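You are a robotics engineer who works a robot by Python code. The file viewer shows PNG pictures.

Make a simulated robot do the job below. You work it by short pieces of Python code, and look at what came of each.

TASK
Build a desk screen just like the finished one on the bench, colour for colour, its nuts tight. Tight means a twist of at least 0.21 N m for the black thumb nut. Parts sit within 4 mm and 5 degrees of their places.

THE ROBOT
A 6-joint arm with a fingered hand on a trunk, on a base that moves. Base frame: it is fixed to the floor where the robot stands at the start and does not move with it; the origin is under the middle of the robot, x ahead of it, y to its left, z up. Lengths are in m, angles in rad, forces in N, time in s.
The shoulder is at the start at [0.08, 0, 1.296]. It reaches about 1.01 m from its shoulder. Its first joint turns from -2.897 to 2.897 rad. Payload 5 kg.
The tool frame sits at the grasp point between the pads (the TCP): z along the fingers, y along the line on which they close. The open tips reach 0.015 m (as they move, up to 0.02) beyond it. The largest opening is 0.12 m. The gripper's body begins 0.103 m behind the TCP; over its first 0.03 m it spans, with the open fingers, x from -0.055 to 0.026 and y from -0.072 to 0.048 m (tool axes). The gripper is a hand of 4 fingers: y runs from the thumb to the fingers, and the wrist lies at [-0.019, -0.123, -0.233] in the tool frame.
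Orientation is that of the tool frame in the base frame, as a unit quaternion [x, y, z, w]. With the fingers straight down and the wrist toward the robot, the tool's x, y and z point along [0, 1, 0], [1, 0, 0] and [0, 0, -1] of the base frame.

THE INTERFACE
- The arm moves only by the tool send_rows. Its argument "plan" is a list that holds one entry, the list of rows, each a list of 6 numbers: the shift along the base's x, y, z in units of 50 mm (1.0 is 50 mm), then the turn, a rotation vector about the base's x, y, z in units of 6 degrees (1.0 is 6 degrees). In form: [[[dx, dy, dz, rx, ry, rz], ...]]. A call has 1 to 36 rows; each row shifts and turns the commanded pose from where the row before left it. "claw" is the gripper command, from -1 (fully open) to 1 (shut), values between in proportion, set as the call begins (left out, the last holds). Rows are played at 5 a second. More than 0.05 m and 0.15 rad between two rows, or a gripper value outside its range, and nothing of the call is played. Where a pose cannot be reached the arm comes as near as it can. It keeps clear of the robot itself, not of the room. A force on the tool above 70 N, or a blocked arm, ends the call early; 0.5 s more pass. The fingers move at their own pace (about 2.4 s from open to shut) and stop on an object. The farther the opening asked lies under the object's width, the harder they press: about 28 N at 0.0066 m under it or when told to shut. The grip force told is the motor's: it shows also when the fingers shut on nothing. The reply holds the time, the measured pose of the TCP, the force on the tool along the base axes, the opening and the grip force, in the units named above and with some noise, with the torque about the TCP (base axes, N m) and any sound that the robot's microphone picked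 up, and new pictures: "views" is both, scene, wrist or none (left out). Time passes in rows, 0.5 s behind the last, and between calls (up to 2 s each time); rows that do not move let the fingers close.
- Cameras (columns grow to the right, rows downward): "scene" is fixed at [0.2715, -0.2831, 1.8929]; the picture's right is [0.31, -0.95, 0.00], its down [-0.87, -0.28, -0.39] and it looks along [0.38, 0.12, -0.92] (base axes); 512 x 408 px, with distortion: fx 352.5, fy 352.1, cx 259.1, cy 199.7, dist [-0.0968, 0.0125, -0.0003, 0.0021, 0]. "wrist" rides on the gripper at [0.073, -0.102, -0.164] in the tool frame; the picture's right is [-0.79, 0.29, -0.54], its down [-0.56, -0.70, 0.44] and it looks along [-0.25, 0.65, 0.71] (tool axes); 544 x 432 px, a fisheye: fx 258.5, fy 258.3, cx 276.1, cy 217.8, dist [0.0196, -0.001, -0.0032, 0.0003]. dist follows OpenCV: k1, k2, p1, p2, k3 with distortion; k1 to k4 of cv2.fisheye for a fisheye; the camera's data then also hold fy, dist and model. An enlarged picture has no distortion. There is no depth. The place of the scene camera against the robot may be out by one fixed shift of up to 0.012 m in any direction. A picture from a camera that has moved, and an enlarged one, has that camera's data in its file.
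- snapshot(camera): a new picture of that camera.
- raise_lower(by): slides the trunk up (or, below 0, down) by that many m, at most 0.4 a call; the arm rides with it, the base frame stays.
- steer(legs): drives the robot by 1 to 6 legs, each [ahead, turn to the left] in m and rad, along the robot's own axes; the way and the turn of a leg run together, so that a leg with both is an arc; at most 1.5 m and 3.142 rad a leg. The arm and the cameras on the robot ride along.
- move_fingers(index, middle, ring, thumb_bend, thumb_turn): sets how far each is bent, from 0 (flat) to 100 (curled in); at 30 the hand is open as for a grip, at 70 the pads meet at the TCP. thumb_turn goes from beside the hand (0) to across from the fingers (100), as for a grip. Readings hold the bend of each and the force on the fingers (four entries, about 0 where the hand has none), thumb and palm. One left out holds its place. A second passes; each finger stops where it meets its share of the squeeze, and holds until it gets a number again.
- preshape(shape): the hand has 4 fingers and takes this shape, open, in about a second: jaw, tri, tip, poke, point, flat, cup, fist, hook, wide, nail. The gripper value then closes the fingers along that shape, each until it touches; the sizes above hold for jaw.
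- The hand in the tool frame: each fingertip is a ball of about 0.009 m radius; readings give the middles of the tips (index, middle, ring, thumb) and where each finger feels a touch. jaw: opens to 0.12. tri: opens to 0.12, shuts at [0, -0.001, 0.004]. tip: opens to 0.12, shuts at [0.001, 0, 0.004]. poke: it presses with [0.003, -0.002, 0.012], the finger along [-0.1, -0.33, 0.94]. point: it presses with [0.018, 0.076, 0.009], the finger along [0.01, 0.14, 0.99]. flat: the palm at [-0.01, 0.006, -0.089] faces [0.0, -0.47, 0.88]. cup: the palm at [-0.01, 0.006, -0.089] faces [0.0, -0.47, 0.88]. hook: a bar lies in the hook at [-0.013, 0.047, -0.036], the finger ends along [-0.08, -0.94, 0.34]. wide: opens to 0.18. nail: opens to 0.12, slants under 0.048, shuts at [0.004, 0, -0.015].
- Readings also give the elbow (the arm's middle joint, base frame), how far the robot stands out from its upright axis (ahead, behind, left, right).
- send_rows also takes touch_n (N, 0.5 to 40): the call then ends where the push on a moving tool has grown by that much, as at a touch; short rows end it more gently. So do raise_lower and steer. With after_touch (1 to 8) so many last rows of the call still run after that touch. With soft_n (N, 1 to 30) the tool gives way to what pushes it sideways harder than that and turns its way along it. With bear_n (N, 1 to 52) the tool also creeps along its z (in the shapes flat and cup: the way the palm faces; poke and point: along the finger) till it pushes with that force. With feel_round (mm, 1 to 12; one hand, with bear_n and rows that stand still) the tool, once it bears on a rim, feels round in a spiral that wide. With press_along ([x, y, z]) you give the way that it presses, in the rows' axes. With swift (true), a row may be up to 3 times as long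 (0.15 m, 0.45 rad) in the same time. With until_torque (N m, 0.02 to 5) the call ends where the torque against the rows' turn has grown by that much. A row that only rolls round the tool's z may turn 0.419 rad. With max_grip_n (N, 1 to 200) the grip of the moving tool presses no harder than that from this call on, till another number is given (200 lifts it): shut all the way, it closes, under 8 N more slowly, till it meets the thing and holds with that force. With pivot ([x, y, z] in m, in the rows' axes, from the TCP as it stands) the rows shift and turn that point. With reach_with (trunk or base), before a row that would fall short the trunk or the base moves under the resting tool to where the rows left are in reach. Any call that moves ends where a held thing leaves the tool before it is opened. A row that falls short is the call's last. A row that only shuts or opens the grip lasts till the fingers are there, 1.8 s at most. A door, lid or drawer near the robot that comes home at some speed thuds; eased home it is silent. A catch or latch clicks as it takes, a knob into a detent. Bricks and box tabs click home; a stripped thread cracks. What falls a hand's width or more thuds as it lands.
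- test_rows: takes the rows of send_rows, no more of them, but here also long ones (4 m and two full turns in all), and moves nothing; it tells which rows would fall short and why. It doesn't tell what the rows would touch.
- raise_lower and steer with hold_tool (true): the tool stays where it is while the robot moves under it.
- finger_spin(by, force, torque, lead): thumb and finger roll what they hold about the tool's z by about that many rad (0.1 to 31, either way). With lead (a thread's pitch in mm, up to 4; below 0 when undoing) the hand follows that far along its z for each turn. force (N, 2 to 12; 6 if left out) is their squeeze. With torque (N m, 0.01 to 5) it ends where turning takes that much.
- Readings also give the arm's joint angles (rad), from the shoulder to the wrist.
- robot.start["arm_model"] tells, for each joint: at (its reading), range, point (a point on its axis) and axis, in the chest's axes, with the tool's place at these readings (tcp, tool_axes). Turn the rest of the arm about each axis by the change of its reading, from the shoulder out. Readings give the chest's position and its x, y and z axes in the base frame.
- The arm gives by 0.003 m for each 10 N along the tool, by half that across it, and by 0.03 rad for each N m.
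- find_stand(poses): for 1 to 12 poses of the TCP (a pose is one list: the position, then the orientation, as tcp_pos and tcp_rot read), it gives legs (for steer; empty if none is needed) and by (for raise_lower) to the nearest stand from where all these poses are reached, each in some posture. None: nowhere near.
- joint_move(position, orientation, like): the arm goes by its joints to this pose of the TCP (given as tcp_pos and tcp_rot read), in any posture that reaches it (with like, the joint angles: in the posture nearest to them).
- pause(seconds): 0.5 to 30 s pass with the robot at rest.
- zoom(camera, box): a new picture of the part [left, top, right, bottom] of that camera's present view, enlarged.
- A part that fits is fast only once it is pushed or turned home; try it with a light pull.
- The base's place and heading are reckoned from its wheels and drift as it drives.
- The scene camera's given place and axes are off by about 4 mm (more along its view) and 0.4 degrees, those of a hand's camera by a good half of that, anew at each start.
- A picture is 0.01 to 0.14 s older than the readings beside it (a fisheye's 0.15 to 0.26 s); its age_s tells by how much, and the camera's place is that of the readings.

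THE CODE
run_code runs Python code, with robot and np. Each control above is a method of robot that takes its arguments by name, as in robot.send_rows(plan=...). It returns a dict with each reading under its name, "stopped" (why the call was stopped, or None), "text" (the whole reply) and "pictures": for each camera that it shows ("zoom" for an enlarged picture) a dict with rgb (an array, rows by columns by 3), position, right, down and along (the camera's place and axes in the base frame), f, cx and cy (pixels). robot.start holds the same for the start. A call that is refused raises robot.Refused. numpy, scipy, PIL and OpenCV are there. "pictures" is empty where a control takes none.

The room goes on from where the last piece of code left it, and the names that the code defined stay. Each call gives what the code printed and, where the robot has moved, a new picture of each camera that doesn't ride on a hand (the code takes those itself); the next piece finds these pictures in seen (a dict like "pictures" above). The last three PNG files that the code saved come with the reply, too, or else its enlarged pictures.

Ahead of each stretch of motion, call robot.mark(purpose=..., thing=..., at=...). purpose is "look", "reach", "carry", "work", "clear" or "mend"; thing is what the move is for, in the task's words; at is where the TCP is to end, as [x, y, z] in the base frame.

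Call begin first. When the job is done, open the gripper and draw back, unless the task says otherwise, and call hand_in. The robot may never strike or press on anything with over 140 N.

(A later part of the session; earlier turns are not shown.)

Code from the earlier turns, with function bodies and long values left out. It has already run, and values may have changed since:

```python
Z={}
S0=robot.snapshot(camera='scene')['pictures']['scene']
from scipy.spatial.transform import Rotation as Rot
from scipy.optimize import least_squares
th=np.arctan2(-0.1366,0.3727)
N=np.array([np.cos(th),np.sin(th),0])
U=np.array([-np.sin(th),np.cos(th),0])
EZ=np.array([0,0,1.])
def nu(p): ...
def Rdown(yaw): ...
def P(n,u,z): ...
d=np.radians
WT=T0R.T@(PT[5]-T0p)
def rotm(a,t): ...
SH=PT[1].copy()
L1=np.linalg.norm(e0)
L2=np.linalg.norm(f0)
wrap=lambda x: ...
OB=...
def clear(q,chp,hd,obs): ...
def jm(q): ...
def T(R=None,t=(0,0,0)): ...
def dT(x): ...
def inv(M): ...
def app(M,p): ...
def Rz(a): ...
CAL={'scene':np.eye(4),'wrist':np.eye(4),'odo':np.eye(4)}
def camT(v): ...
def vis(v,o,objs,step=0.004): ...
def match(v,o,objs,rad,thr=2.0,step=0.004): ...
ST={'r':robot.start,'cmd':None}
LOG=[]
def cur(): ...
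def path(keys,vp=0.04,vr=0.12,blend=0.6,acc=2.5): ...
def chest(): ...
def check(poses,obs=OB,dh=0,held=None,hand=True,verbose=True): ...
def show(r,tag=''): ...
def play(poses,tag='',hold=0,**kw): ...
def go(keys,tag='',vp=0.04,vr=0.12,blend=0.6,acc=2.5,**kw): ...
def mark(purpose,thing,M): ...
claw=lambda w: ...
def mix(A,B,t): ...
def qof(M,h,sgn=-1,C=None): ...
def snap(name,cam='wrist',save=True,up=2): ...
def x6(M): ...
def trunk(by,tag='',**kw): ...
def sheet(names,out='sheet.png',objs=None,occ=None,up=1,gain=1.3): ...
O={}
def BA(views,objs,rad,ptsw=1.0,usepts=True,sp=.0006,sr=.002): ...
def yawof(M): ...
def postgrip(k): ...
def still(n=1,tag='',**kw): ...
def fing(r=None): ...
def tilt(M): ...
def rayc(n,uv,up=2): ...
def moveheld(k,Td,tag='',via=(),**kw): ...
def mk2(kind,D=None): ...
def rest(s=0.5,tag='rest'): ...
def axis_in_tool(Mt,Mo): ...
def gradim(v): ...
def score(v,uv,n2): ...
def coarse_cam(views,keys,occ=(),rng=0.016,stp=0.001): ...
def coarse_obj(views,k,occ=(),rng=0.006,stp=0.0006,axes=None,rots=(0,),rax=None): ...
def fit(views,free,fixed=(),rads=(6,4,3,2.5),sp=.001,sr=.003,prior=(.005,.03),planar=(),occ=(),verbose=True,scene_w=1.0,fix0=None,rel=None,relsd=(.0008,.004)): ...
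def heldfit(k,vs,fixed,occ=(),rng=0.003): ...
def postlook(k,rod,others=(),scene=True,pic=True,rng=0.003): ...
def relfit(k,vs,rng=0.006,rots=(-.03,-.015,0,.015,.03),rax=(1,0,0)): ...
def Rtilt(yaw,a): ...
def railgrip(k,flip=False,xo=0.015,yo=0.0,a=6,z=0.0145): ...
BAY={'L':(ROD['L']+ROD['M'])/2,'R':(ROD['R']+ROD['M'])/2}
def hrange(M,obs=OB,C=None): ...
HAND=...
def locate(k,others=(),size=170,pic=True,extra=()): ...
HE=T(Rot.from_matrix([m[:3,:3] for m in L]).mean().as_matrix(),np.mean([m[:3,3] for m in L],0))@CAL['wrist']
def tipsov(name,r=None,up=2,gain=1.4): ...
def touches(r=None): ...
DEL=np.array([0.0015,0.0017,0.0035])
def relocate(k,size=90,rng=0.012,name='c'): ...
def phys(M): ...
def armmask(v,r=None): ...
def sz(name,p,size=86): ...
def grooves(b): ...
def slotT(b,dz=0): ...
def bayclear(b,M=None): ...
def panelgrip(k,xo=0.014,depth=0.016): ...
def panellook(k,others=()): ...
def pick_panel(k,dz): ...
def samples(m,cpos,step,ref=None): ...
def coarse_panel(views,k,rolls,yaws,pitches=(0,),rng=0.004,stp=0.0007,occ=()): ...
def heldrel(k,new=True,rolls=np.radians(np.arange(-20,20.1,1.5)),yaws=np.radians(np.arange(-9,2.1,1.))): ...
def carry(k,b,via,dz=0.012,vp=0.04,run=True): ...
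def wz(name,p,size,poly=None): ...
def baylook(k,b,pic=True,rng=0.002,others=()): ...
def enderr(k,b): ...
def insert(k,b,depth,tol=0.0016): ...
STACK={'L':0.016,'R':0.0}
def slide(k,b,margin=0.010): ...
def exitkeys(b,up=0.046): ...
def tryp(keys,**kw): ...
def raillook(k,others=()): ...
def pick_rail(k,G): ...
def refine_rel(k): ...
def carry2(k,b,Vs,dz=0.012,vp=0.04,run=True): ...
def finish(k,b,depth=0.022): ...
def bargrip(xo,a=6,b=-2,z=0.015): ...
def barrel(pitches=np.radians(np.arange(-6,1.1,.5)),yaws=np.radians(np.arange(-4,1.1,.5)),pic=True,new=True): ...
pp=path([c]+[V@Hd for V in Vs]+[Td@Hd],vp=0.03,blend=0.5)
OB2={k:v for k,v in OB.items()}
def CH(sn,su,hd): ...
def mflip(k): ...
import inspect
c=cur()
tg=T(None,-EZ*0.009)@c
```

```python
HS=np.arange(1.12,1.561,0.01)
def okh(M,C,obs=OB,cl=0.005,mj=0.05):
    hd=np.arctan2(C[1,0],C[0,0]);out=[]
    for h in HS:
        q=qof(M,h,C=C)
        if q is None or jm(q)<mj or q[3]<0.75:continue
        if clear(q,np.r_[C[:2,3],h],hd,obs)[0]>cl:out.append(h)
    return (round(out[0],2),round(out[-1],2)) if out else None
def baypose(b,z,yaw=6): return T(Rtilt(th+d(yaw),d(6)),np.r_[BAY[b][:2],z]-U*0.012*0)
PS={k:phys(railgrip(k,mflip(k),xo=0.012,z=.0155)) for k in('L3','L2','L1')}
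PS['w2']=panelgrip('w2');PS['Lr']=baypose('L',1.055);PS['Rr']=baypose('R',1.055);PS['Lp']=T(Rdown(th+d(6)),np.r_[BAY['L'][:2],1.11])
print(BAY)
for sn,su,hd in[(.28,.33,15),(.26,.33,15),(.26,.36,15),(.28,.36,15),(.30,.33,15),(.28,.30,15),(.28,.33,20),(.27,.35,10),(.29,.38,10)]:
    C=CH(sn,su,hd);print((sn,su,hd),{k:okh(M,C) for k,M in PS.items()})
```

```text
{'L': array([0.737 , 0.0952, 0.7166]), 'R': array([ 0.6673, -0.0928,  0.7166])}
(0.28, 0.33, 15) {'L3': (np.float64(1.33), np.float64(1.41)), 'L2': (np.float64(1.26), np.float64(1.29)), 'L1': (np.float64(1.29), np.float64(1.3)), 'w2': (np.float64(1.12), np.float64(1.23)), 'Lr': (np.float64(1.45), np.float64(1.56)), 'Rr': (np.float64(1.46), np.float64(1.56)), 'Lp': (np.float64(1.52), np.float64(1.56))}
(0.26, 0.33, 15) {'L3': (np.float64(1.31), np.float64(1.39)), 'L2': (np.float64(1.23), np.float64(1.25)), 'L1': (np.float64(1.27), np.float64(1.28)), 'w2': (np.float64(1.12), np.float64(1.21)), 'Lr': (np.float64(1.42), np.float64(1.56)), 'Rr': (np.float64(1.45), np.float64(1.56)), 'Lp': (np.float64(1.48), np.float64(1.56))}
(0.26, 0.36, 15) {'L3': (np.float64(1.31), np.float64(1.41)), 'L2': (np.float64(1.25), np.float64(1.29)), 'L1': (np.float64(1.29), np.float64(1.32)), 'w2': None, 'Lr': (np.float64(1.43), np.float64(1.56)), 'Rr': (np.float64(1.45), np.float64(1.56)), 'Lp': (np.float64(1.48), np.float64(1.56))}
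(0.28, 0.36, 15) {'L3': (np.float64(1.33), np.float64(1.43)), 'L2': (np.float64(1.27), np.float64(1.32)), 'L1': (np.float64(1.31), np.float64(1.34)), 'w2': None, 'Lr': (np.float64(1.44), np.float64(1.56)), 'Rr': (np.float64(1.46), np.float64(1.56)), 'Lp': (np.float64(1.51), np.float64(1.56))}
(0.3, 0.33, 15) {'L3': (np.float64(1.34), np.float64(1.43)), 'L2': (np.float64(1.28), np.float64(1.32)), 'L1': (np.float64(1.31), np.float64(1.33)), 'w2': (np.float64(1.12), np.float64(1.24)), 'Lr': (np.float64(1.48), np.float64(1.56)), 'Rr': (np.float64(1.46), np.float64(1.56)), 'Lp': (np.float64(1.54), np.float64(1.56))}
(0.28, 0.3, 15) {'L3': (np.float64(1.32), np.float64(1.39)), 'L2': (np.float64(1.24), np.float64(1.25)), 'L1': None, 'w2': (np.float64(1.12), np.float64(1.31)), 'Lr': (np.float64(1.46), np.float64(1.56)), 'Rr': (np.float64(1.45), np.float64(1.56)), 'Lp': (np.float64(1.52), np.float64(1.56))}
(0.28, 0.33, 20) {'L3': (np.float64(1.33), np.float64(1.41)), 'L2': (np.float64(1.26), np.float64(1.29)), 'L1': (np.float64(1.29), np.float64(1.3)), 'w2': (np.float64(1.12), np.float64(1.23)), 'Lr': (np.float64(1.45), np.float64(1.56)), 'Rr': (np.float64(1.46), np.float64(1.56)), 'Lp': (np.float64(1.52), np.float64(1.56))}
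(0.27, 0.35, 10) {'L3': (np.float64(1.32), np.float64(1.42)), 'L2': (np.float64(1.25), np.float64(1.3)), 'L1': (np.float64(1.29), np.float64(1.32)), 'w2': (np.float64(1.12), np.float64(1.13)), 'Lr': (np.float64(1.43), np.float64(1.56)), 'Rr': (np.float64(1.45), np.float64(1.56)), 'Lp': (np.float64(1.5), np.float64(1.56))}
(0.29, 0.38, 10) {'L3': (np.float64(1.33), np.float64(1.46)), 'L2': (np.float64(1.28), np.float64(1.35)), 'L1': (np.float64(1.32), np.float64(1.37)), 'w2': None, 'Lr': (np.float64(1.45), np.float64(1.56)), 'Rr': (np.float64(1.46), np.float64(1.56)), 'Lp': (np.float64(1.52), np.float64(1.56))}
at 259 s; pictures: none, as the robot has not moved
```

```python
c=cur();pv=P(.619,-.278,.746)
D=T(None,pv)@T(rotm(N,d(-1.05)))@T(None,-pv)
mark('carry','top bar',D@c)
r=go([D@c],'tip down',vp=0.003,vr=0.01,acc=1,hold=1);fing()
O['bar']['T']=D@O['bar']['T']
if abs(r['wrist_force'][2])<8:
    mark('clear','top bar',T(None,EZ*.35)@cur())
    r=still(2,'open',claw=claw(0.046));fing()
    ST['wv']=snap('v',save=False);M=O['bar']['T']
    wz('a',app(M,[0,.12,.01]),170);wz('b',app(M,[0,-.17,.01]),110);sz('c',app(M,[0,.13,.01]),100);sz('d',app(M,[0,-.15,.01]),100)
    sheet(['a','b','c','d'],objs=[O['bar']])
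```

```text
tip down t259.5 nuz [ 0.6197 -0.1997  0.758 ]  err mm [-0.2 -0.2  1. ] mrad [8. 2. 0.] F [-0.3  0.6  2.1] M [ 0.01  0.   -0.03] w 0.0151 g 21.8 h 1.2019 stop: None
   ff [13.8, 5.5, 3.2, 0.0, 21.7, 0.0] bend [65.0, 66.0, 67.0, 63.0, 100.0] tips [[7.0, 16.9, 4.0], [-13.5, 15.9, 4.5], [-36.1, 12.8, 0.0], [-0.5, -23.3, 4.4]] ['touch: [[0.0081, 0.0109, 0.0041], [-0.014, 0.0088, 0.0052], [-0.0342, 0.007, -0.0004], [-0.0012, -0.0153, 0.0036]]']
open t261.3 nuz [ 0.6198 -0.1991  0.7563]  err mm [-0.1  0.4 -0.7] mrad [-1. -4. -1.] F [-0.8  0.  -0.2] M [-0.03 -0.    0.01] w 0.0434 g 0.1 h 1.2019 stop: None
   ff [0.0, 0.1, 0.0, 0.0, 0.0, 0.0] bend [55.0, 55.0, 55.0, 56.0, 100.0] tips [[7.0, 32.9, 5.0], [-13.9, 32.0, 4.2], [-36.3, 33.4, 0.7], [0.2, -33.6, 3.8]] []
at 261 s; pictures: scene, sheet.png
```

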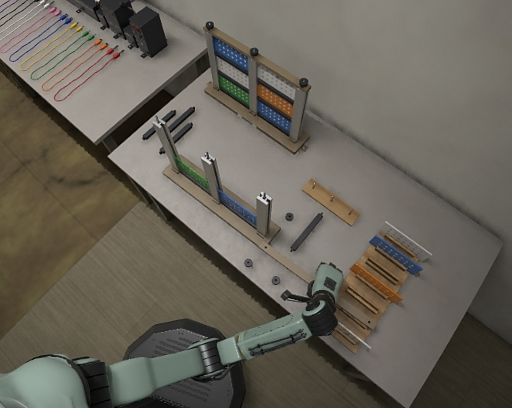

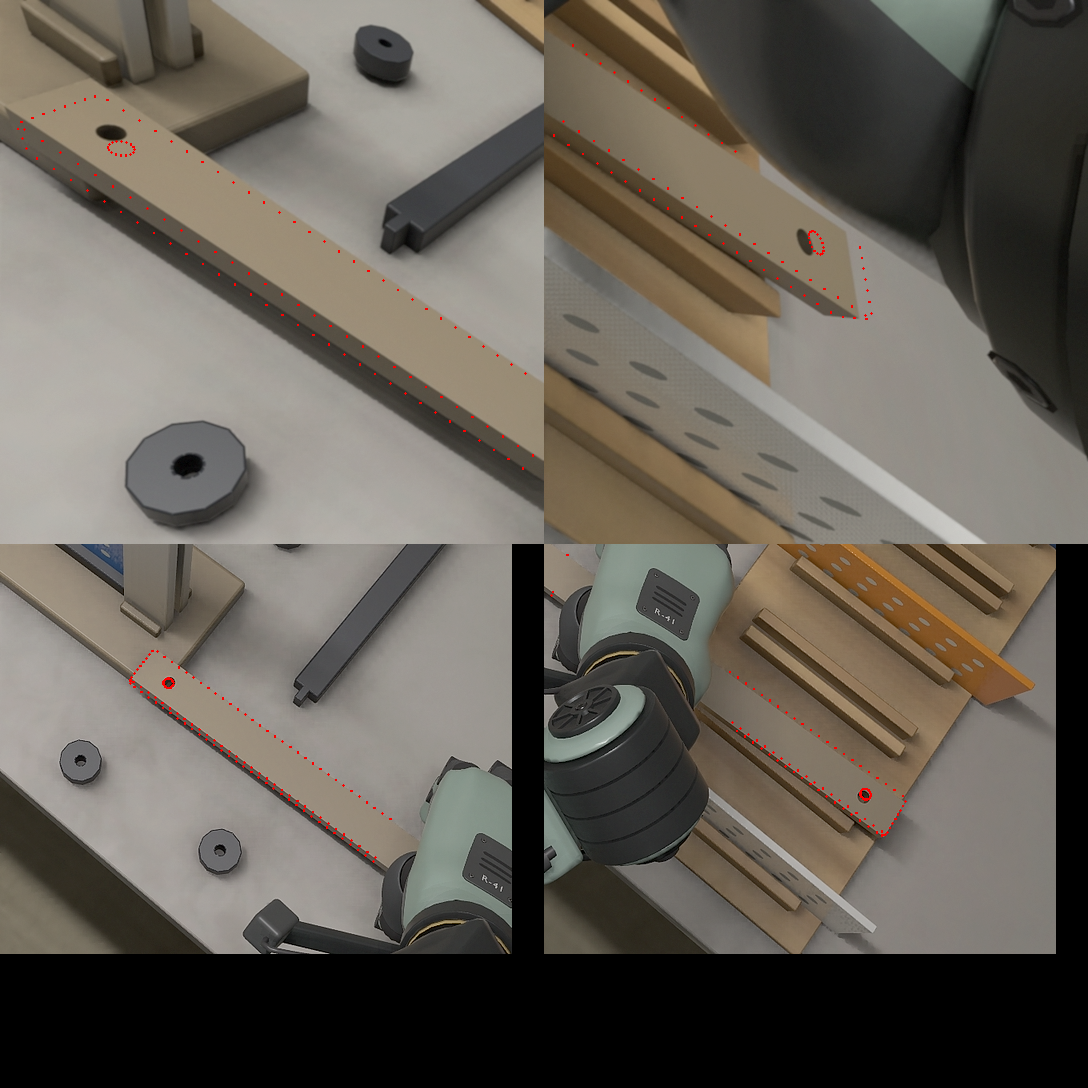

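```python
def arcT(s,a):
    return T(Rz(a),(s,0,0)) if abs(a)<1e-6 else T(Rz(a),(s/a*np.sin(a),s/a*(1-np.cos(a)),0))
def baseT():
    C=chest();return T(Rz(np.arctan2(C[1,0],C[0,0])),np.r_[C[:2,3],0])
def scurve(Cg,a0=1.2):
    D=inv(baseT())@Cg;hd=np.arctan2(D[1,0],D[0,0])
    def f(x):
        Rr,a=x;b=hd-a;M=arcT(Rr*abs(a),a)@arcT(Rr*abs(b),b);return M[:2,3]-D[:2,3]
    s=least_squares(f,[.15,a0]);Rr,a=s.x;b=hd-a;print('res',s.fun.round(4),'R',Rr);return [[float(Rr*abs(a)),float(a)],[float(Rr*abs(b)),float(b)]]
CB=CH(.29,.345,15);legs=scurve(CB);print(legs)
B0=baseT();Hb=inv(B0)@T(None,EZ*.35)@cur()
M=B0
for s,a in legs:
    for t in np.linspace(.25,1,4):
        X=M@arcT(s*t,a*t);print('base',nu(X[:3,3])[:2].round(3),round(float(yawof(X))),'hand',nu((X@Hb)[:3,3]).round(3))
    M=M@arcT(s,a)
r=trunk(0.35,'up')
sz('c',app(O['bar']['T'],[0,.13,.01]),100);sz('d',app(O['bar']['T'],[0,-.15,.01]),100)
fit(['c','d'],[],[],planar=['bar']);print(nu(O['bar']['T'][:3,3]),yawof(O['bar']['T']));sheet(['c','d'],objs=[O['bar']])
```

```text
res [0. 0.] R 0.15290315555731043
[[0.2031117296736025, 1.328368462595091], [0.21679830134760864, -1.4178798374527288]]
base [0.045 0.025] 39 hand [0.695 0.038 1.107]
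base [0.078 0.063] 58 hand [0.688 0.287 1.107]
base [0.097 0.11 ] 77 hand [0.601 0.521 1.107]
base [0.1  0.16] 96 hand [0.442 0.713 1.107]
base [0.104 0.214] 76 hand [0.617 0.614 1.107]
base [0.126 0.263] 56 hand [0.746 0.46  1.107]
base [0.164 0.301] 35 hand [0.813 0.271 1.107]
base [0.213 0.324] 15 hand [0.811 0.07  1.107]
up t266.1 nuz [ 0.6203 -0.1996  1.1059]  err mm [ 0.4 -0.2 -1.1] mrad [-1. -0.  2.] F [0.5 0.5 0.7] M [-0.03  0.01  0.  ] w 0.0438 g 0.2 h 1.551 stop: None
  fix [0. 0. 0. 0. 0. 0.] d [-0.6  0.2 -6.9] sd [0.3 0.3 1.9]
   c/bar:71/73 d/bar:4/4
[ 0.6177 -0.202   0.7434] 0.23149954928707012
at 266 s; pictures: scene, sheet.png
```

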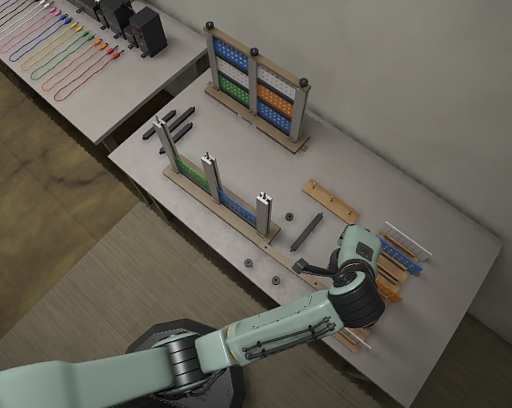

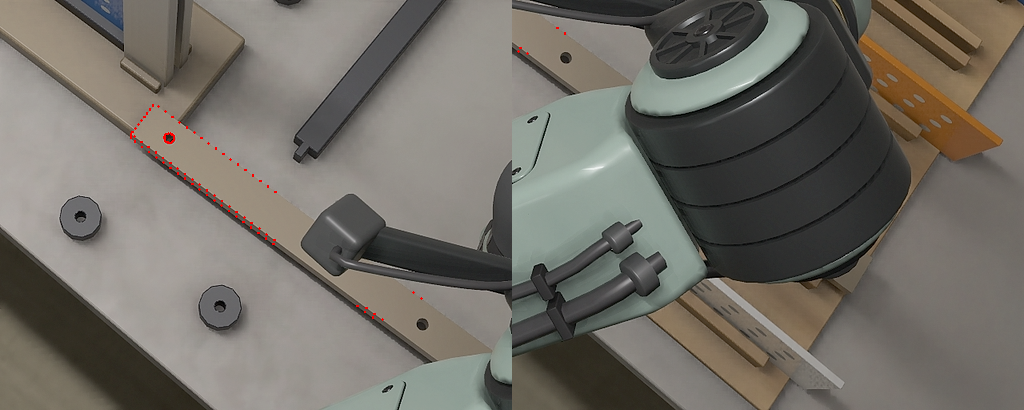

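```python
def drive(legs,tag='drive'):
    B0=inv(CAL['odo'])@baseT()
    r=robot.steer(legs=legs);ST['r']=r;LOG.append(r);ST['cmd']=None;show(r,tag)
    B=baseT();print('  base',nu(B[:3,3])[:2].round(4),round(float(yawof(B)),2),'shoulder',nu(app(B,[.08,0,0]))[:2].round(4));print('  ',r['text'].split('\n')[-1],r.get('robot x, y, heading'));return r
G=phys(railgrip('L3',mflip('L3'),xo=0.012,z=.0155))
mark('reach','rail',G)
r=drive(legs)
v=r['pictures']['scene'];print(v['position'],v['along'],S0['position'])
snap('w',up=2)
```

```text
drive t274.4 nuz [0.8138 0.0592 1.1062]  F [-0.3  0.1 -0.1] M [-0.02  0.02  0.  ] w 0.0438 g 0.1 h 1.5508 stop: None
  base [0.2178 0.3213] 14.27 shoulder [0.2954 0.341 ]
   chest axes: [[0.9948, -0.1021, -0.0004], [0.1021, 0.9948, 0.0003], [0.0004, -0.0003, 1.0]] [0.3181, 0.2294, -0.101]
[ 0.2715 -0.2831  1.8929] [ 0.375   0.1207 -0.9191] [ 0.2715 -0.2831  1.8929]
at 274 s; pictures: scene, w.png
```

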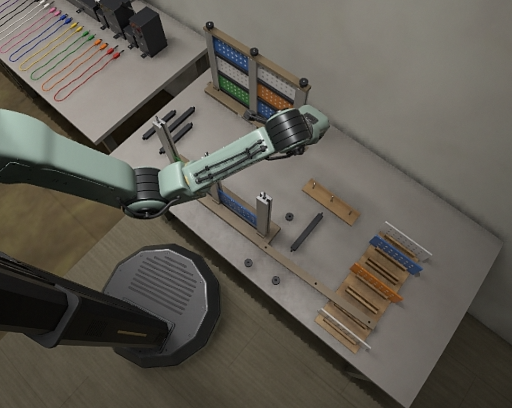

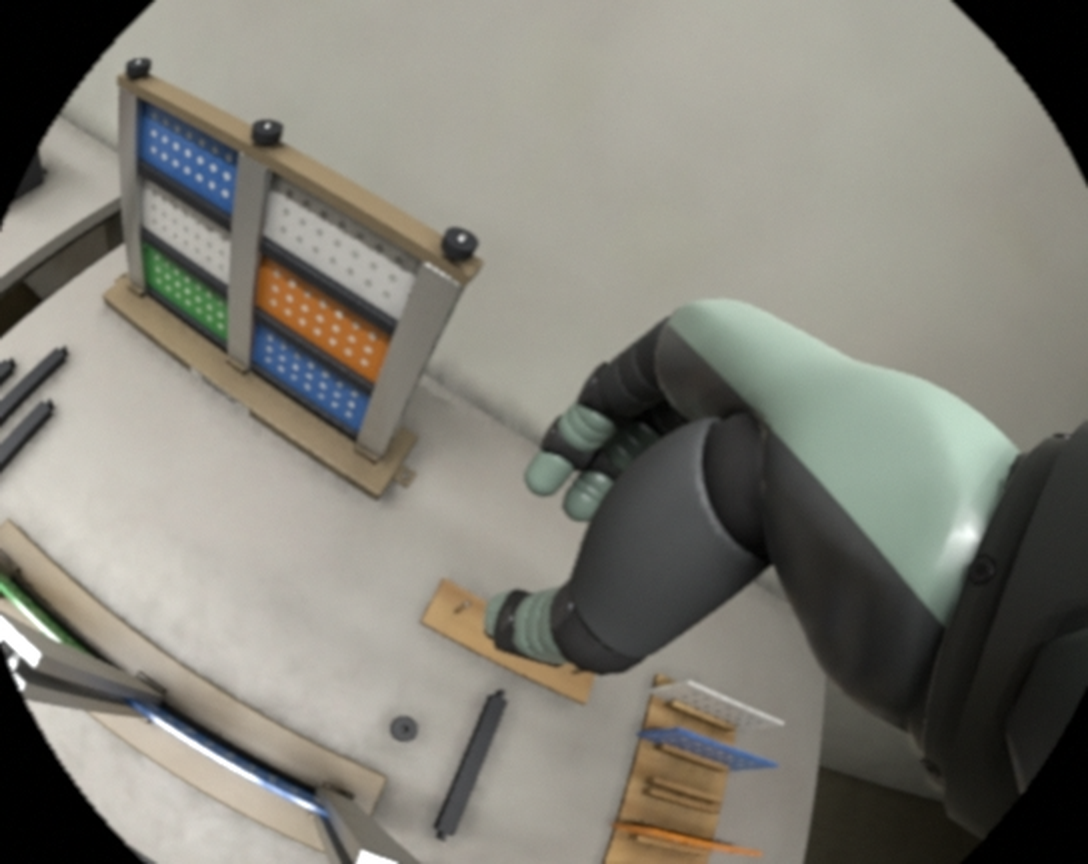

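```python
ST['wv']=snap('v',save=False)
wz('a',O['R1']['T'][:3,3]+U*.03,110);wz('b',O['b1']['T'][:3,3]+EZ*.04,130);wz('e',P(.84,.56,.72),90);wz('f',P(.67,.1,.76),150)
KS=['R1','n1','w1','b1','o','L1','L2','L3','base','p2','p3','b2']
sheet(['a','b','e','f'],objs=[O[k] for k in KS])
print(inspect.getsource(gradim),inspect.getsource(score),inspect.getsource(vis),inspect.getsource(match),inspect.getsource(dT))
```

```text
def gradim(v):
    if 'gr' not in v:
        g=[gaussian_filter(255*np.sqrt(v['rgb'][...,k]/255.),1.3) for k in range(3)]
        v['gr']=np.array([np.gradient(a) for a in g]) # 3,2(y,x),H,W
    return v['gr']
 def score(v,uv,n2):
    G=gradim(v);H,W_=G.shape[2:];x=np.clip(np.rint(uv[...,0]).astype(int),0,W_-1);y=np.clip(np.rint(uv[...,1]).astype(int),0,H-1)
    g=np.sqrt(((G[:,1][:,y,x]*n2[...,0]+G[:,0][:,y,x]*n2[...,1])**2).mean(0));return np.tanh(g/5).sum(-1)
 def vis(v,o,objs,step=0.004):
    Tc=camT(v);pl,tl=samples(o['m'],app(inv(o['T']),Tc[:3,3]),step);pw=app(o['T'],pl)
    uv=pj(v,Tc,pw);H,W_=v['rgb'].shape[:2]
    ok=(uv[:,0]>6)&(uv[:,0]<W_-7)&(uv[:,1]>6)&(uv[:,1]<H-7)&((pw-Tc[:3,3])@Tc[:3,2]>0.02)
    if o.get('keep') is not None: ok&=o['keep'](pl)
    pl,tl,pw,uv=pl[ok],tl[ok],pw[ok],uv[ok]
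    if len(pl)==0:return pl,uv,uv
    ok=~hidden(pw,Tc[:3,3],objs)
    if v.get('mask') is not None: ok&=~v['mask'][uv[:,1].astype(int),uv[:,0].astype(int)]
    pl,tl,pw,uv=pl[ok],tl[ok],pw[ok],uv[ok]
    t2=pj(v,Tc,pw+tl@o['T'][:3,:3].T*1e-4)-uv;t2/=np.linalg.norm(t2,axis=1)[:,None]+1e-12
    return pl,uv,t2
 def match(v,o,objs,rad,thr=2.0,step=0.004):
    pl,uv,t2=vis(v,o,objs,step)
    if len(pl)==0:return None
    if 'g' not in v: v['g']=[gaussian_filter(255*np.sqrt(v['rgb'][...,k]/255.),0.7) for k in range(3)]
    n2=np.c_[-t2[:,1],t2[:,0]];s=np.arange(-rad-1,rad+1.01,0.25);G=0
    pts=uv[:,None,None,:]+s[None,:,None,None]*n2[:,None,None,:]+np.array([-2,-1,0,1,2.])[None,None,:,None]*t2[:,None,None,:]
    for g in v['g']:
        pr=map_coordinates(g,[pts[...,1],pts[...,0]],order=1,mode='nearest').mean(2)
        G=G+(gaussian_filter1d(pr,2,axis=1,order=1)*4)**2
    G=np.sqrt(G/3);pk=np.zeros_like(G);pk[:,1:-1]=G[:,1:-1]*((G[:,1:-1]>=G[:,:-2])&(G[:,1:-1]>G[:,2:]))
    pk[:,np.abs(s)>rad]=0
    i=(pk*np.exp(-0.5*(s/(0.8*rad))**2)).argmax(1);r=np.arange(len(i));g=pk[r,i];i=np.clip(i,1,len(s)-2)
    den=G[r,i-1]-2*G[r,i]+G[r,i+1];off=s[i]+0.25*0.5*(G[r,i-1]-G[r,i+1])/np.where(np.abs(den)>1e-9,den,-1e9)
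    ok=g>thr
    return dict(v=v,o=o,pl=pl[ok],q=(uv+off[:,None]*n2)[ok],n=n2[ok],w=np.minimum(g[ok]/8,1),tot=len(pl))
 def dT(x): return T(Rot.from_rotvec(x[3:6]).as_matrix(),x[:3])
at 274 s; pictures: sheet.png
```

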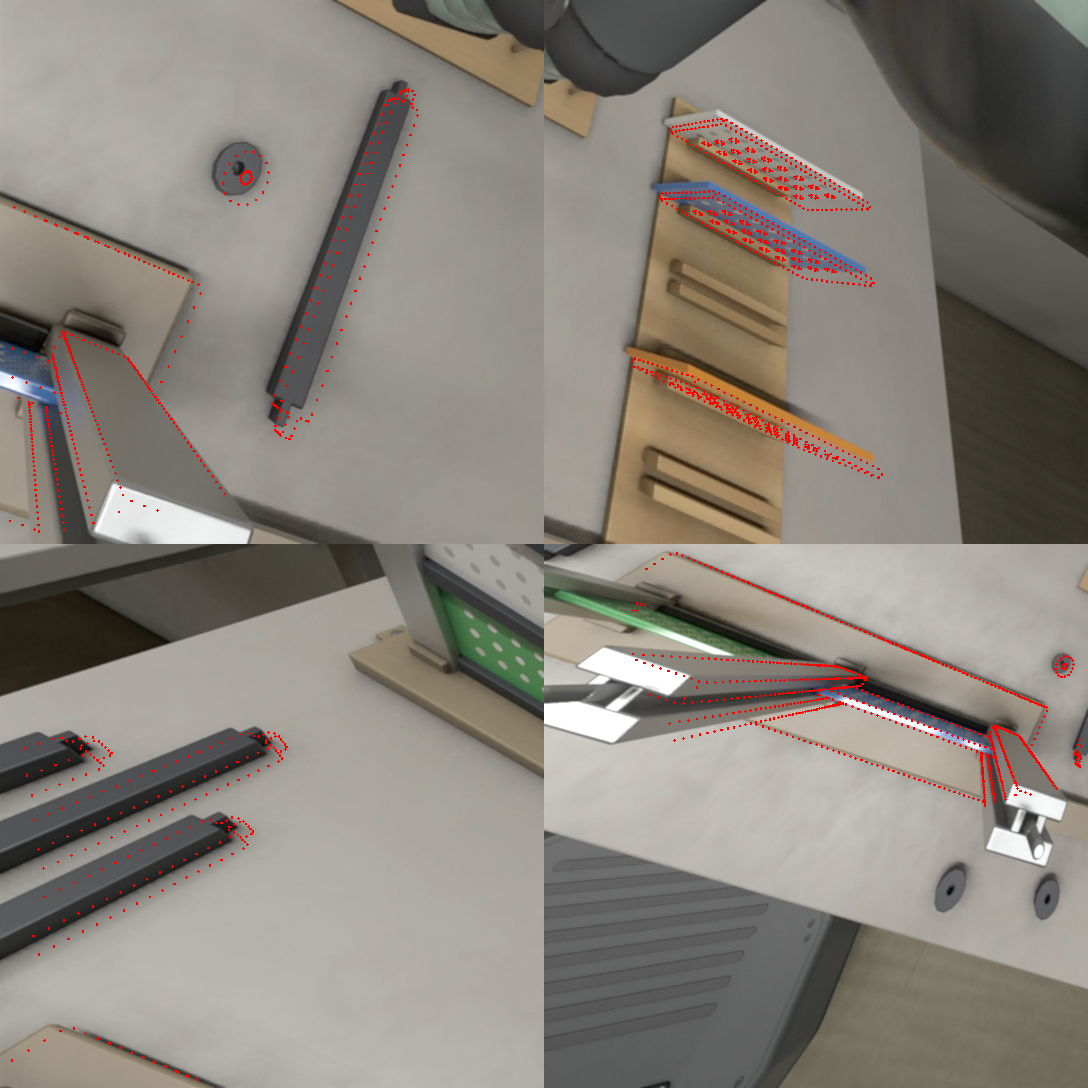

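```python
def odo_coarse(views,keys,rng=0.02,stp=0.0012,yaws=np.radians(np.arange(-2,2.01,.2))):
    wv=[n for n in views if Z[n]['cam']=='wrist']
    for n in wv:Z[n]['fix']=np.eye(4)
    S=[]
    for n in wv:
        v=Z[n];Tc=camT(v)
        for k in keys:
            pl,uv,t2=vis(v,O[k],[O[j] for j in keys])
            if len(pl):S.append((v,Tc,app(O[k]['T'],pl),np.c_[-t2[:,1],t2[:,0]],0.25 if O[k]['kind']=='panel' else 1))
    c0=camT(wv[0])[:3,3].copy();g=np.arange(-rng,rng+1e-9,stp);A,B=[x.ravel() for x in np.meshgrid(g,g)];sh=np.c_[A,B,0*A];best=(-1,None)
    for ya in yaws:
        W=T(None,c0)@T(Rz(ya))@T(None,-c0);sc=0
        for v,Tc,pw,n2,w in S:
            Tn=W@Tc;qq=(pw[None]-sh[:,None,:]-Tn[:3,3])@Tn[:3,:3]
            sc=sc+w*score(v,np.stack([v['f']*qq[...,0]/qq[...,2]+v['cx'],v['f']*qq[...,1]/qq[...,2]+v['cy']],-1),n2)
        if sc.max()>best[0]:best=(sc.max(),T(None,sh[sc.argmax()])@W)
    W=best[1];CAL['odo']=W@CAL['odo']
    for n in wv:Z[n]['odo']=CAL['odo'].copy()
    return W
def odo_take(n='a',gain=1.0,yawgain=1.0):
    """move the planar part of a view's camera correction into the reckoning"""
    v=Z[n];A=camT(v);B=camT({**v,'fix':np.eye(4)});Ha=A@inv(HE);Hb=B@inv(HE)
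    ya=Rot.from_matrix(Ha[:3,:3]@Hb[:3,:3].T).as_rotvec();dp=Ha[:3,3]-Hb[:3,3]
    print('  hand by camera - reckoned: mm',(nu(dp)*1000).round(1),'mrad',(nu(ya)*1000).round(1))
    c0=Hb[:3,3];W=T(None,c0+gain*np.r_[dp[:2],0])@T(Rz(ya[2]*yawgain))@T(None,-c0);CAL['odo']=W@CAL['odo']
    for m,w in Z.items():
        if w.get('cam')=='wrist' and w.get('stop')==v.get('stop'):
            old=camT(w);w['odo']=CAL['odo'].copy();w['fix']=np.eye(4);w['fix']=inv(camT(w))@old
    B=baseT();print('  shoulder',nu(app(B,[.08,0,0]))[:2].round(4),'heading %.2f'%yawof(B))
vs=['a','b','e','f']
W=odo_coarse(vs,KS);print(x6(W))
x=fit(vs,[],KS,sp=.003,sr=.006);odo_take('a')
sheet(vs,objs=[O[k] for k in KS]);print(x6(CAL['odo']))
```

```text
[ -2.9   1.8   0.    0.    0.  -10.5]
  fix [-2.  -0.2 -0.5  1.6  2.4 -2.6] d [] sd []
   a/R1:90/92 a/n1:22/32 a/base:22/36 a/p3:100/171 b/w1:185/222 b/b1:174/222 b/o:124/222 e/L2:55/57 e/L3:45/47 f/n1:27/32 f/base:80/161 f/p2:142/183 f/p3:138/173 f/b2:38/65
  hand by camera - reckoned: mm [-0.3  1.5 -0.1] mrad [-3.  -2.1  1.4]
  shoulder [0.2948 0.3394] heading 13.75
[-3.   2.2  0.   0.   0.  -9. ]
at 274 s; pictures: sheet.png
```

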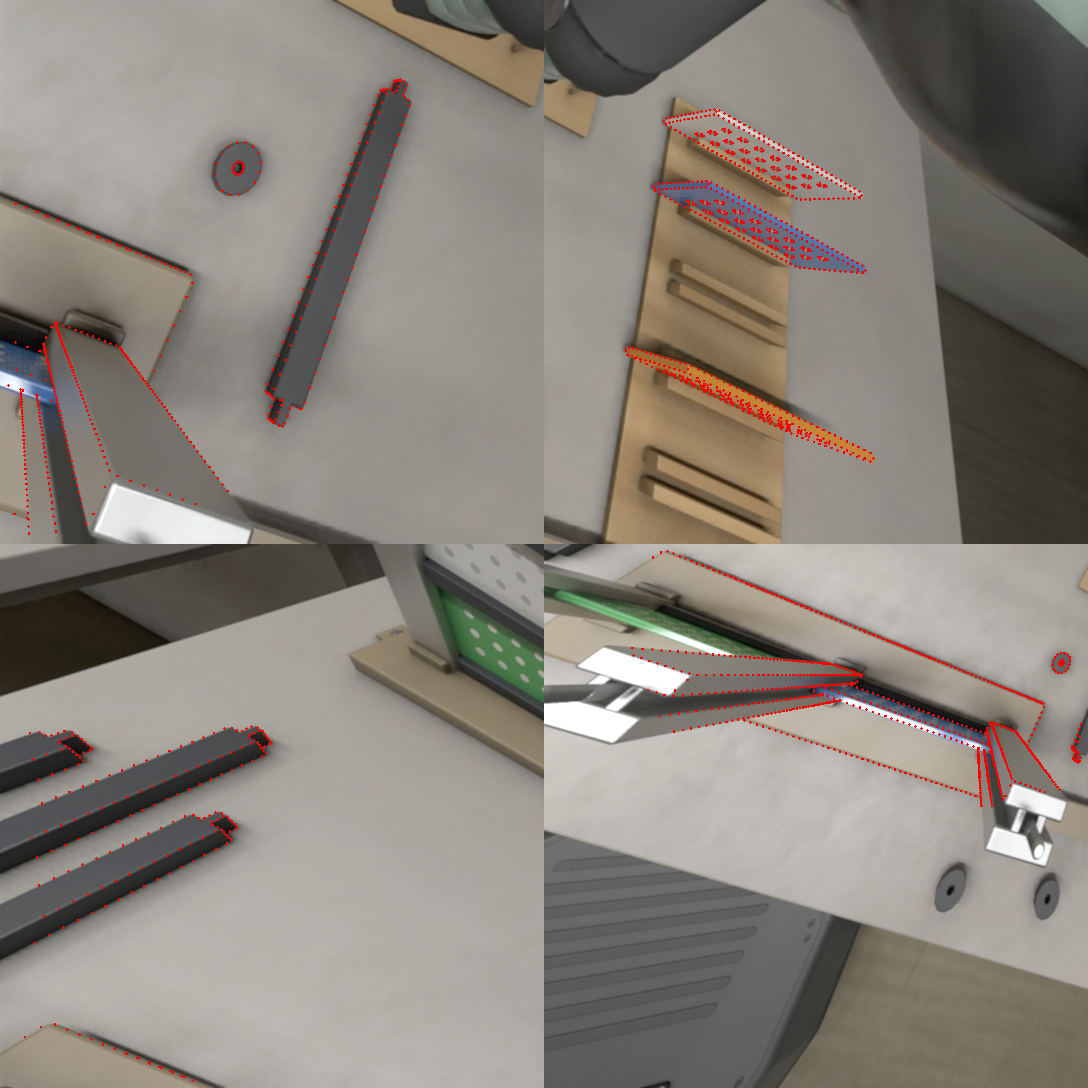

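```python
C=chest();print({k:okh(M,C) for k,M in PS.items()})
G=phys(railgrip('L3',mflip('L3'),xo=0.012,yo=0.002,z=.0155));h0=ST['r']['chest position'][2]
hg=1.39;dzt=h0-hg
A=T(None,EZ*(dzt+0.035))@G;c=cur()
V=mix(c,A,0.72);V[:3,3]=P(.79,.44,1.09)
pp=tryp([V,A],blend=1.5)
print([nu(M[:3,3]).round(3).tolist() for M in pp[::2]])
check([T(None,-EZ*t)@A for t in (dzt,)],dh=-dzt);check([G],dh=-dzt)
```

```text
{'L3': (np.float64(1.34), np.float64(1.43)), 'L2': (np.float64(1.28), np.float64(1.32)), 'L1': (np.float64(1.31), np.float64(1.33)), 'w2': (np.float64(1.12), np.float64(1.2)), 'Lr': (np.float64(1.47), np.float64(1.56)), 'Rr': (np.float64(1.46), np.float64(1.56)), 'Lp': (np.float64(1.54), np.float64(1.56))}
Traceback (most recent call last):
  File "code122", line 6, in <module>
    V=mix(c,A,0.72);V[:3,3]=P(.79,.44,1.09)
  File "code17", line 81, in mix
    def mix(A,B,t): return Slerp([0,1],Rot.from_matrix([A,B]))(t).as_matrix()
                                       ~~~~~~~~~~~~~~~^^^^^^^
ValueError: Expected `matrix` to have shape (3, 3) or (N, 3, 3), got (2, 4, 4)
at 274 s; pictures: none, as the robot has not moved
```

```python
def via(A,B,t,p): return T(mix(A[:3,:3],B[:3,:3],t),p)
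V=via(c,A,0.72,P(.79,.44,1.08))
pp=tryp([V,A],blend=1.5)
print([nu(M[:3,3]).round(3).tolist() for M in path([c,V,A],blend=1.5)[::2]])
check([T(None,-EZ*t)@A for t in (dzt,)],dh=-dzt);check([G],dh=-dzt)
pp2=tryp([A]);print(HAND)
```

```text
17 rows; clear {'h:rL': (57, 13), 'h:pL': (49, 15)} max dq [0.14 0.07 0.   0.16 0.15 0.08 0.2 ] q6 -1.95 -1.54 end q [-0.42  0.44  0.    1.14 -0.58 -1.9   2.2 ]
[[0.81, 0.062, 1.106], [0.807, 0.125, 1.101], [0.803, 0.201, 1.096], [0.799, 0.277, 1.091], [0.795, 0.352, 1.084], [0.789, 0.425, 1.065], [0.78, 0.483, 1.018], [0.771, 0.53, 0.959], [0.766, 0.55, 0.932]]
1 rows; clear {'h:table': (36, 0), 'h:pL': (50, 0), 'h:base': (42, 0)} max dq  q6 -1.9 -1.9 end q [-0.42  0.44  0.    1.14 -0.58 -1.9   2.2 ]
1 rows; clear {'h:table': (1, 0), 'h:pL': (50, 0), 'h:base': (20, 0)} max dq  q6 -1.81 -1.81 end q [-0.42  0.45  0.    1.01 -0.56 -1.81  2.26]
16 rows; clear {'rL': (41, 10), 'h:rL': (46, 12), 'pL': (51, 11), 'h:pL': (38, 12)} max dq [0.13 0.09 0.   0.16 0.15 0.08 0.23] q6 -1.9 -1.41 end q [-0.42  0.44  0.    1.14 -0.58 -1.9   2.2 ]
[((0.008, 0.03, 0), 0.011), ((-0.036, 0.03, 0), 0.011), ((0, -0.03, 0), 0.011), ((0.008, 0.046, -0.009), 0.011), ((-0.036, 0.046, -0.012), 0.011), ((0.008, 0.058, -0.04), 0.012), ((-0.036, 0.058, -0.04), 0.012), ((-0.014, 0.025, -0.09), 0.03), ((-0.04, 0.02, -0.09), 0.02), ((0.01, 0.02, -0.09), 0.02), ((0, -0.05, -0.06), 0.02)]
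at 274 s; pictures: scene
```

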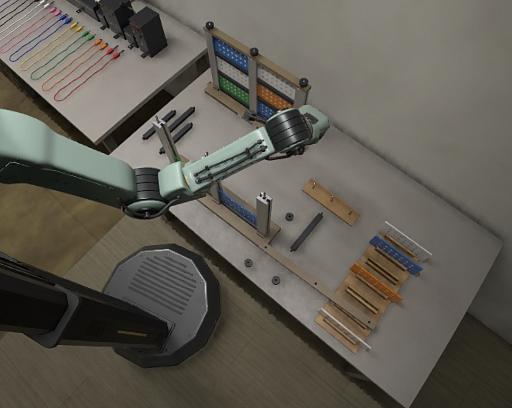

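```python
mark('reach','rail',G)
r=play(pp,'over L3',claw=claw(0.030),max_grip_n=200)
if not r['stopped']:
    r=trunk(-dzt,'trunk down');rest()
    t=raillook('L3',['L2']);fing()
```

```text
over L3 t278.0 nuz [0.7652 0.551  0.9324]  err mm [-1.1  0.5  0.7] mrad [-5.  2.  1.] F [-0.2  0.6 -0.3] M [-0.    0.01  0.01] w 0.0306 g 0.0 h 1.5515 stop: None
trunk down t280.4 nuz [0.7654 0.5503 0.7713]  err mm [-0.9 -0.2  0.4] mrad [-3.  4.  1.] F [ 0.1 -0.2 -0.1] M [-0.03 -0.01  0.04] w 0.0306 g 0.1 h 1.3914 stop: None
rest t280.9 nuz [0.7655 0.5503 0.7711]  err mm [-0.8 -0.1  0.2] mrad [-3.  4.  1.] F [ 0.3  0.6 -0.1] M [ 0.04 -0.01 -0.01] w 0.0306 g 0.2 h 1.3913 stop: None
  fix [-1.1  3.3 -1.5 -4.8 -2.5 -2.8] d [ 0.1 -0.1  0.4] sd [0.1 0.2 1.8]
   a/L3:41/47 a/L2:36/53 c/L3:48/72 c/L2:37/47
  moved [ 0.1 -0.1  0.   0.   0.   0.4] middle in tool [-15.4   2.9  40.7] yaw in tool 0.1
   ff [0.1, 0.0, 0.0, 0.0, 0.0, 0.0] bend [61.0, 60.0, 60.0, 60.0, 100.0] tips [[7.0, 24.3, 4.0], [-13.8, 23.4, 4.4], [-36.2, 24.4, -0.1], [0.1, -24.7, 2.8]] []
at 281 s; pictures: scene, sheet.png
```

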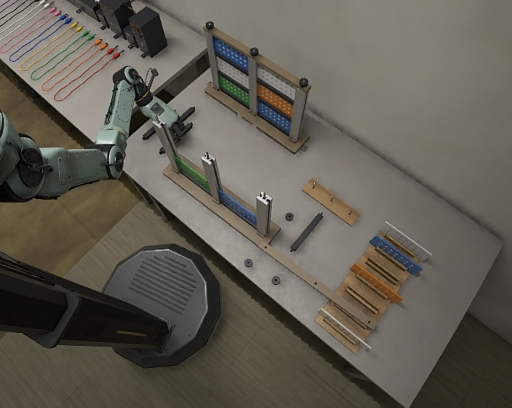

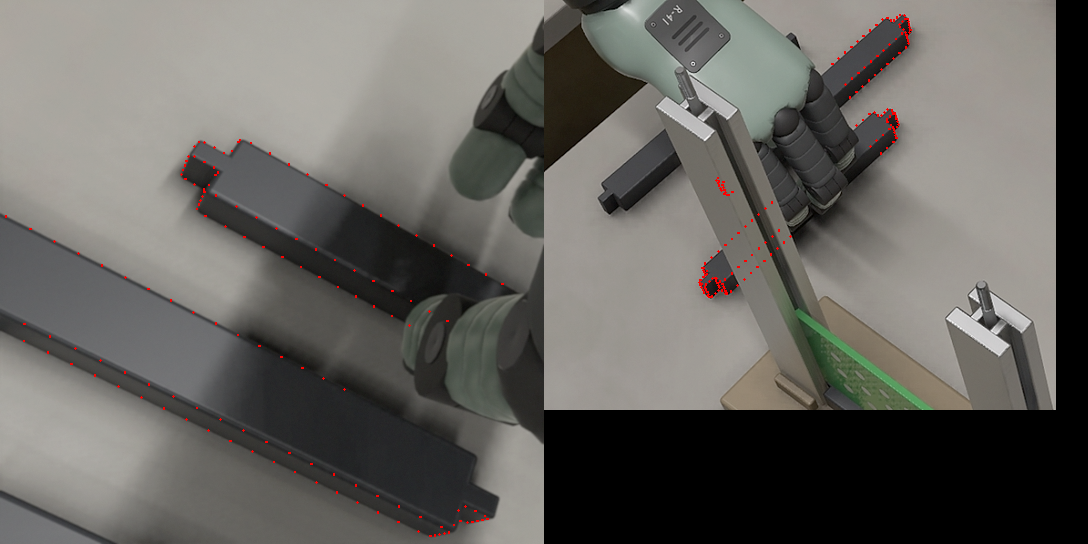

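```python
ST['wv']=snap('w',up=2)
wz('a',app(O['L3']['T'],[0,0,.008])+N*.06,110);wz('b',app(O['L2']['T'],[0,0,.008])+N*.05,130);wz('e',app(O['L1']['T'],[0,0,.008])+N*.04,150);wz('f',P(.68,.42,.78),150)
vs=['a','b','e','f'];ks=['L3','L2','L1','base','p1','g']
sheet(vs,out='before.png',objs=[O[k] for k in ks])
x=coarse_cam(vs,ks);x=fit(vs,[],ks,fix0=x,sp=.003,sr=.006)
Mt=camT('a')@inv(HE)@T(None,DEL);print(app(inv(Mt)@O['L3']['T'],[0,0,.008])*1000, (nu((camT('a')@inv(HE))[:3,3]-cur()[:3,3])*1000).round(1))
sheet(vs,objs=[O[k] for k in ks])
```

```text
fix [ -0.2   2.   -0.6 -11.1  -7.2  -2.9] d [] sd []
   a/L3:33/43 b/L2:21/49 e/L2:28/42 e/L1:37/47 f/base:5/48 f/g:11/31
[-15.4518   2.8122  40.1584] [-0.7  4.3 -0.9]
at 281 s; pictures: w.png, before.png, sheet.png
```

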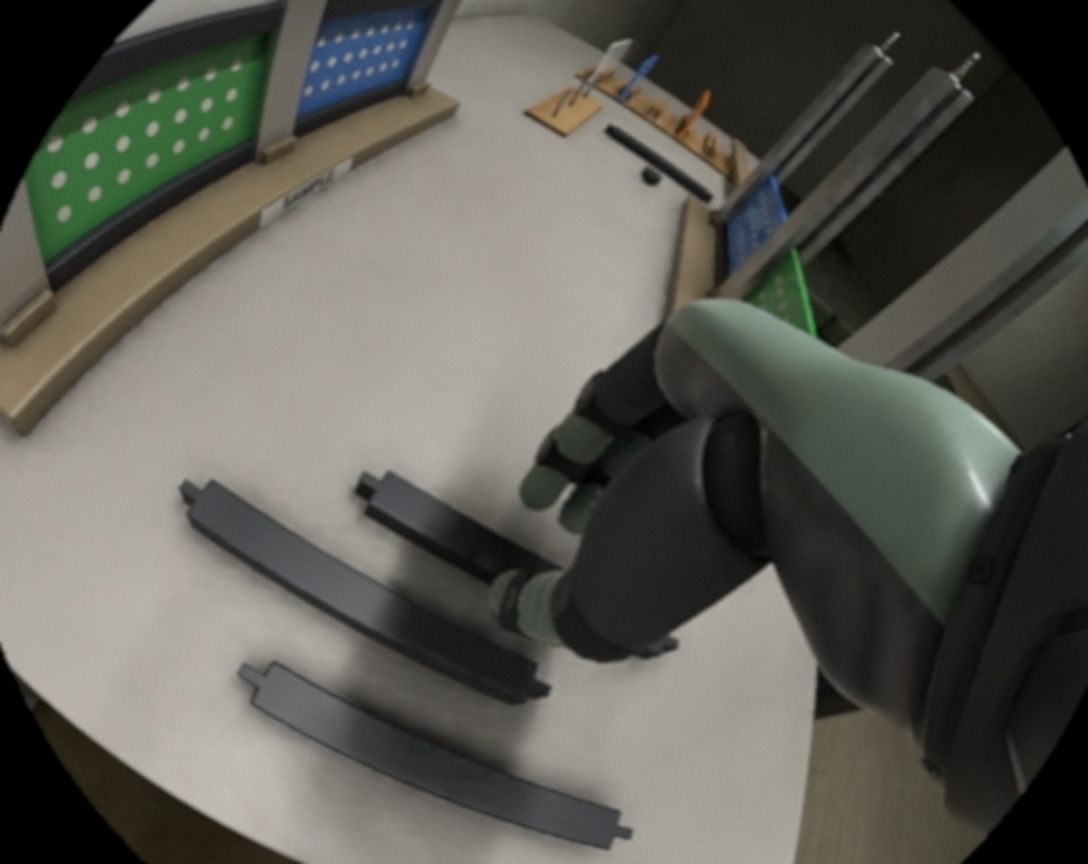

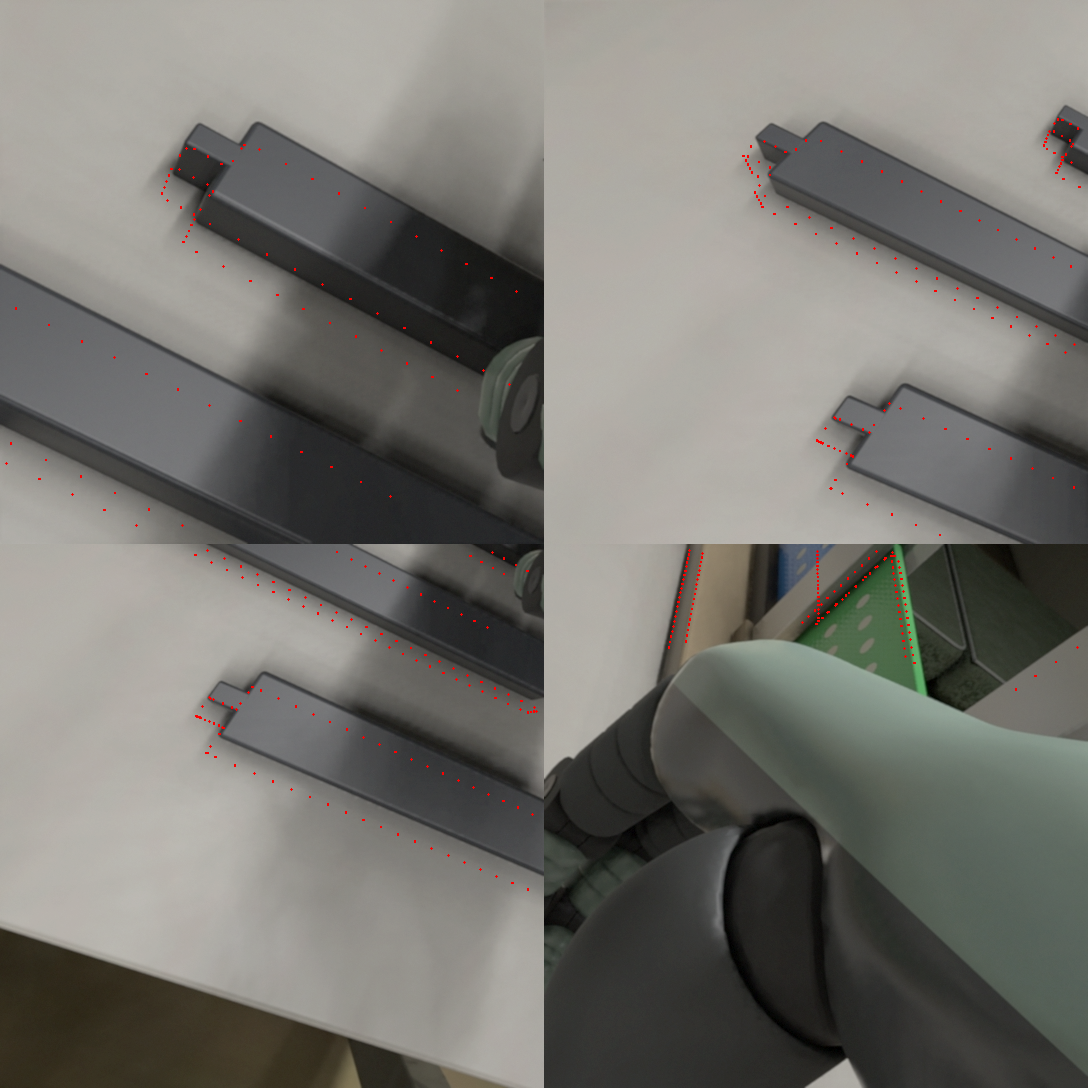

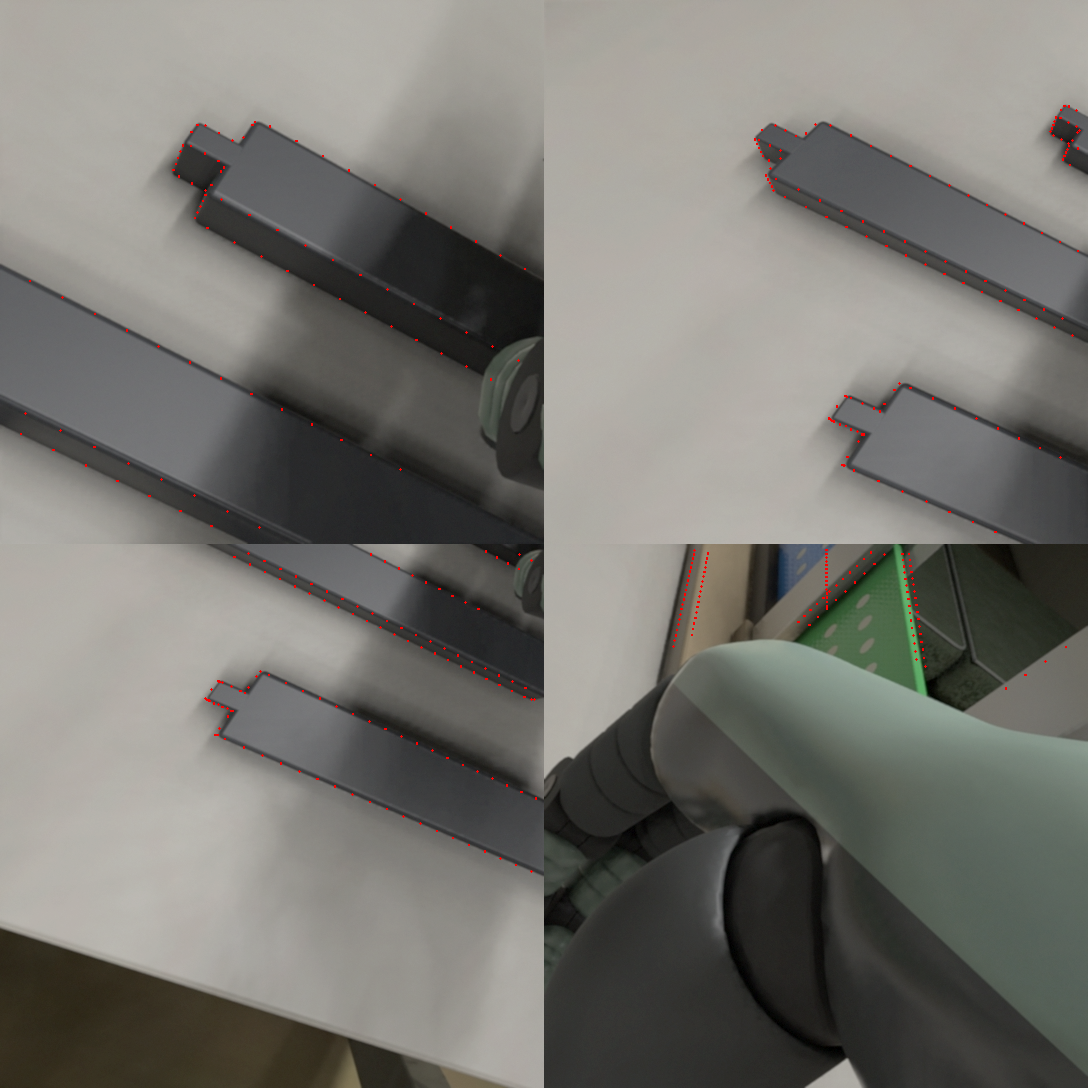

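```python
ODO_B=CAL['odo'].copy()
odo_take('a',yawgain=0);ODO_LR=CAL['odo'].copy()
def setodo(M,held=None):
    if held:O[held]['T']=M@inv(CAL['odo'])@O[held]['T']
    CAL['odo']=M.copy()
G=phys(railgrip('L3',mflip('L3'),xo=0.012,yo=0.002,z=.0155))
mark('reach','rail',G)
r=go([T(None,EZ*.02)@G],'line up',vp=0.008,acc=1)
ok=pick_rail('L3',G);print(ok)
```

```text
hand by camera - reckoned: mm [-0.5  4.1 -2. ] mrad [13.5 -0.4  0.6]
  shoulder [0.293  0.3432] heading 13.75
line up t281.8 nuz [0.7654 0.5508 0.7567]  err mm [-0.8  0.4  0.8] mrad [-5.  4.  1.] F [-0.2  0.  -0.1] M [ 0.01 -0.04 -0.02] w 0.0306 g 0.0 h 1.3913 stop: None
down t283.7 nuz [0.7652 0.551  0.7362]  F [-0.2  0.5  1.7] M [-0.07  0.06  0.02] w 0.0306 g 0.1 h 1.3913 stop: stopped in row 5: the force on the tool changed by as much as was asked; the commanded pose now lies on the row's line, as far along as the tool got
   ff [0.1, 2.3, 0.0, 0.0, 0.0, 0.0] bend [61.0, 60.0, 60.0, 60.0, 100.0] tips [[7.0, 24.3, 4.0], [-13.8, 23.2, 5.1], [-36.2, 24.4, -0.1], [0.1, -24.7, 2.8]] ['touch: [-, [-0.0199, 0.0204, 0.0137], -, -]']
  middle in tool [-11.5  -1.    6.1] 44 45
grip t285.2 nuz [0.7655 0.5508 0.7351]  F [-0.9 -0.7  2.1] M [-0.07 -0.02  0.02] w 0.0145 g 27.5 h 1.3913 stop: None
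   ff [15.7, 9.9, 2.3, 0.0, 26.1, 0.0] bend [66.0, 67.0, 69.0, 64.0, 100.0] tips [[7.0, 15.9, 4.7], [-13.6, 13.9, 3.9], [-34.5, 11.7, -0.1], [1.7, -17.8, 3.1]] ['touch: [[0.0078, 0.0104, 0.0037], [-0.0138, 0.0082, 0.0058], [-0.0335, 0.0052, -0.002], [0.0003, -0.011, 0.003]]']
True
at 285 s; pictures: scene, 542_zoom.png
```

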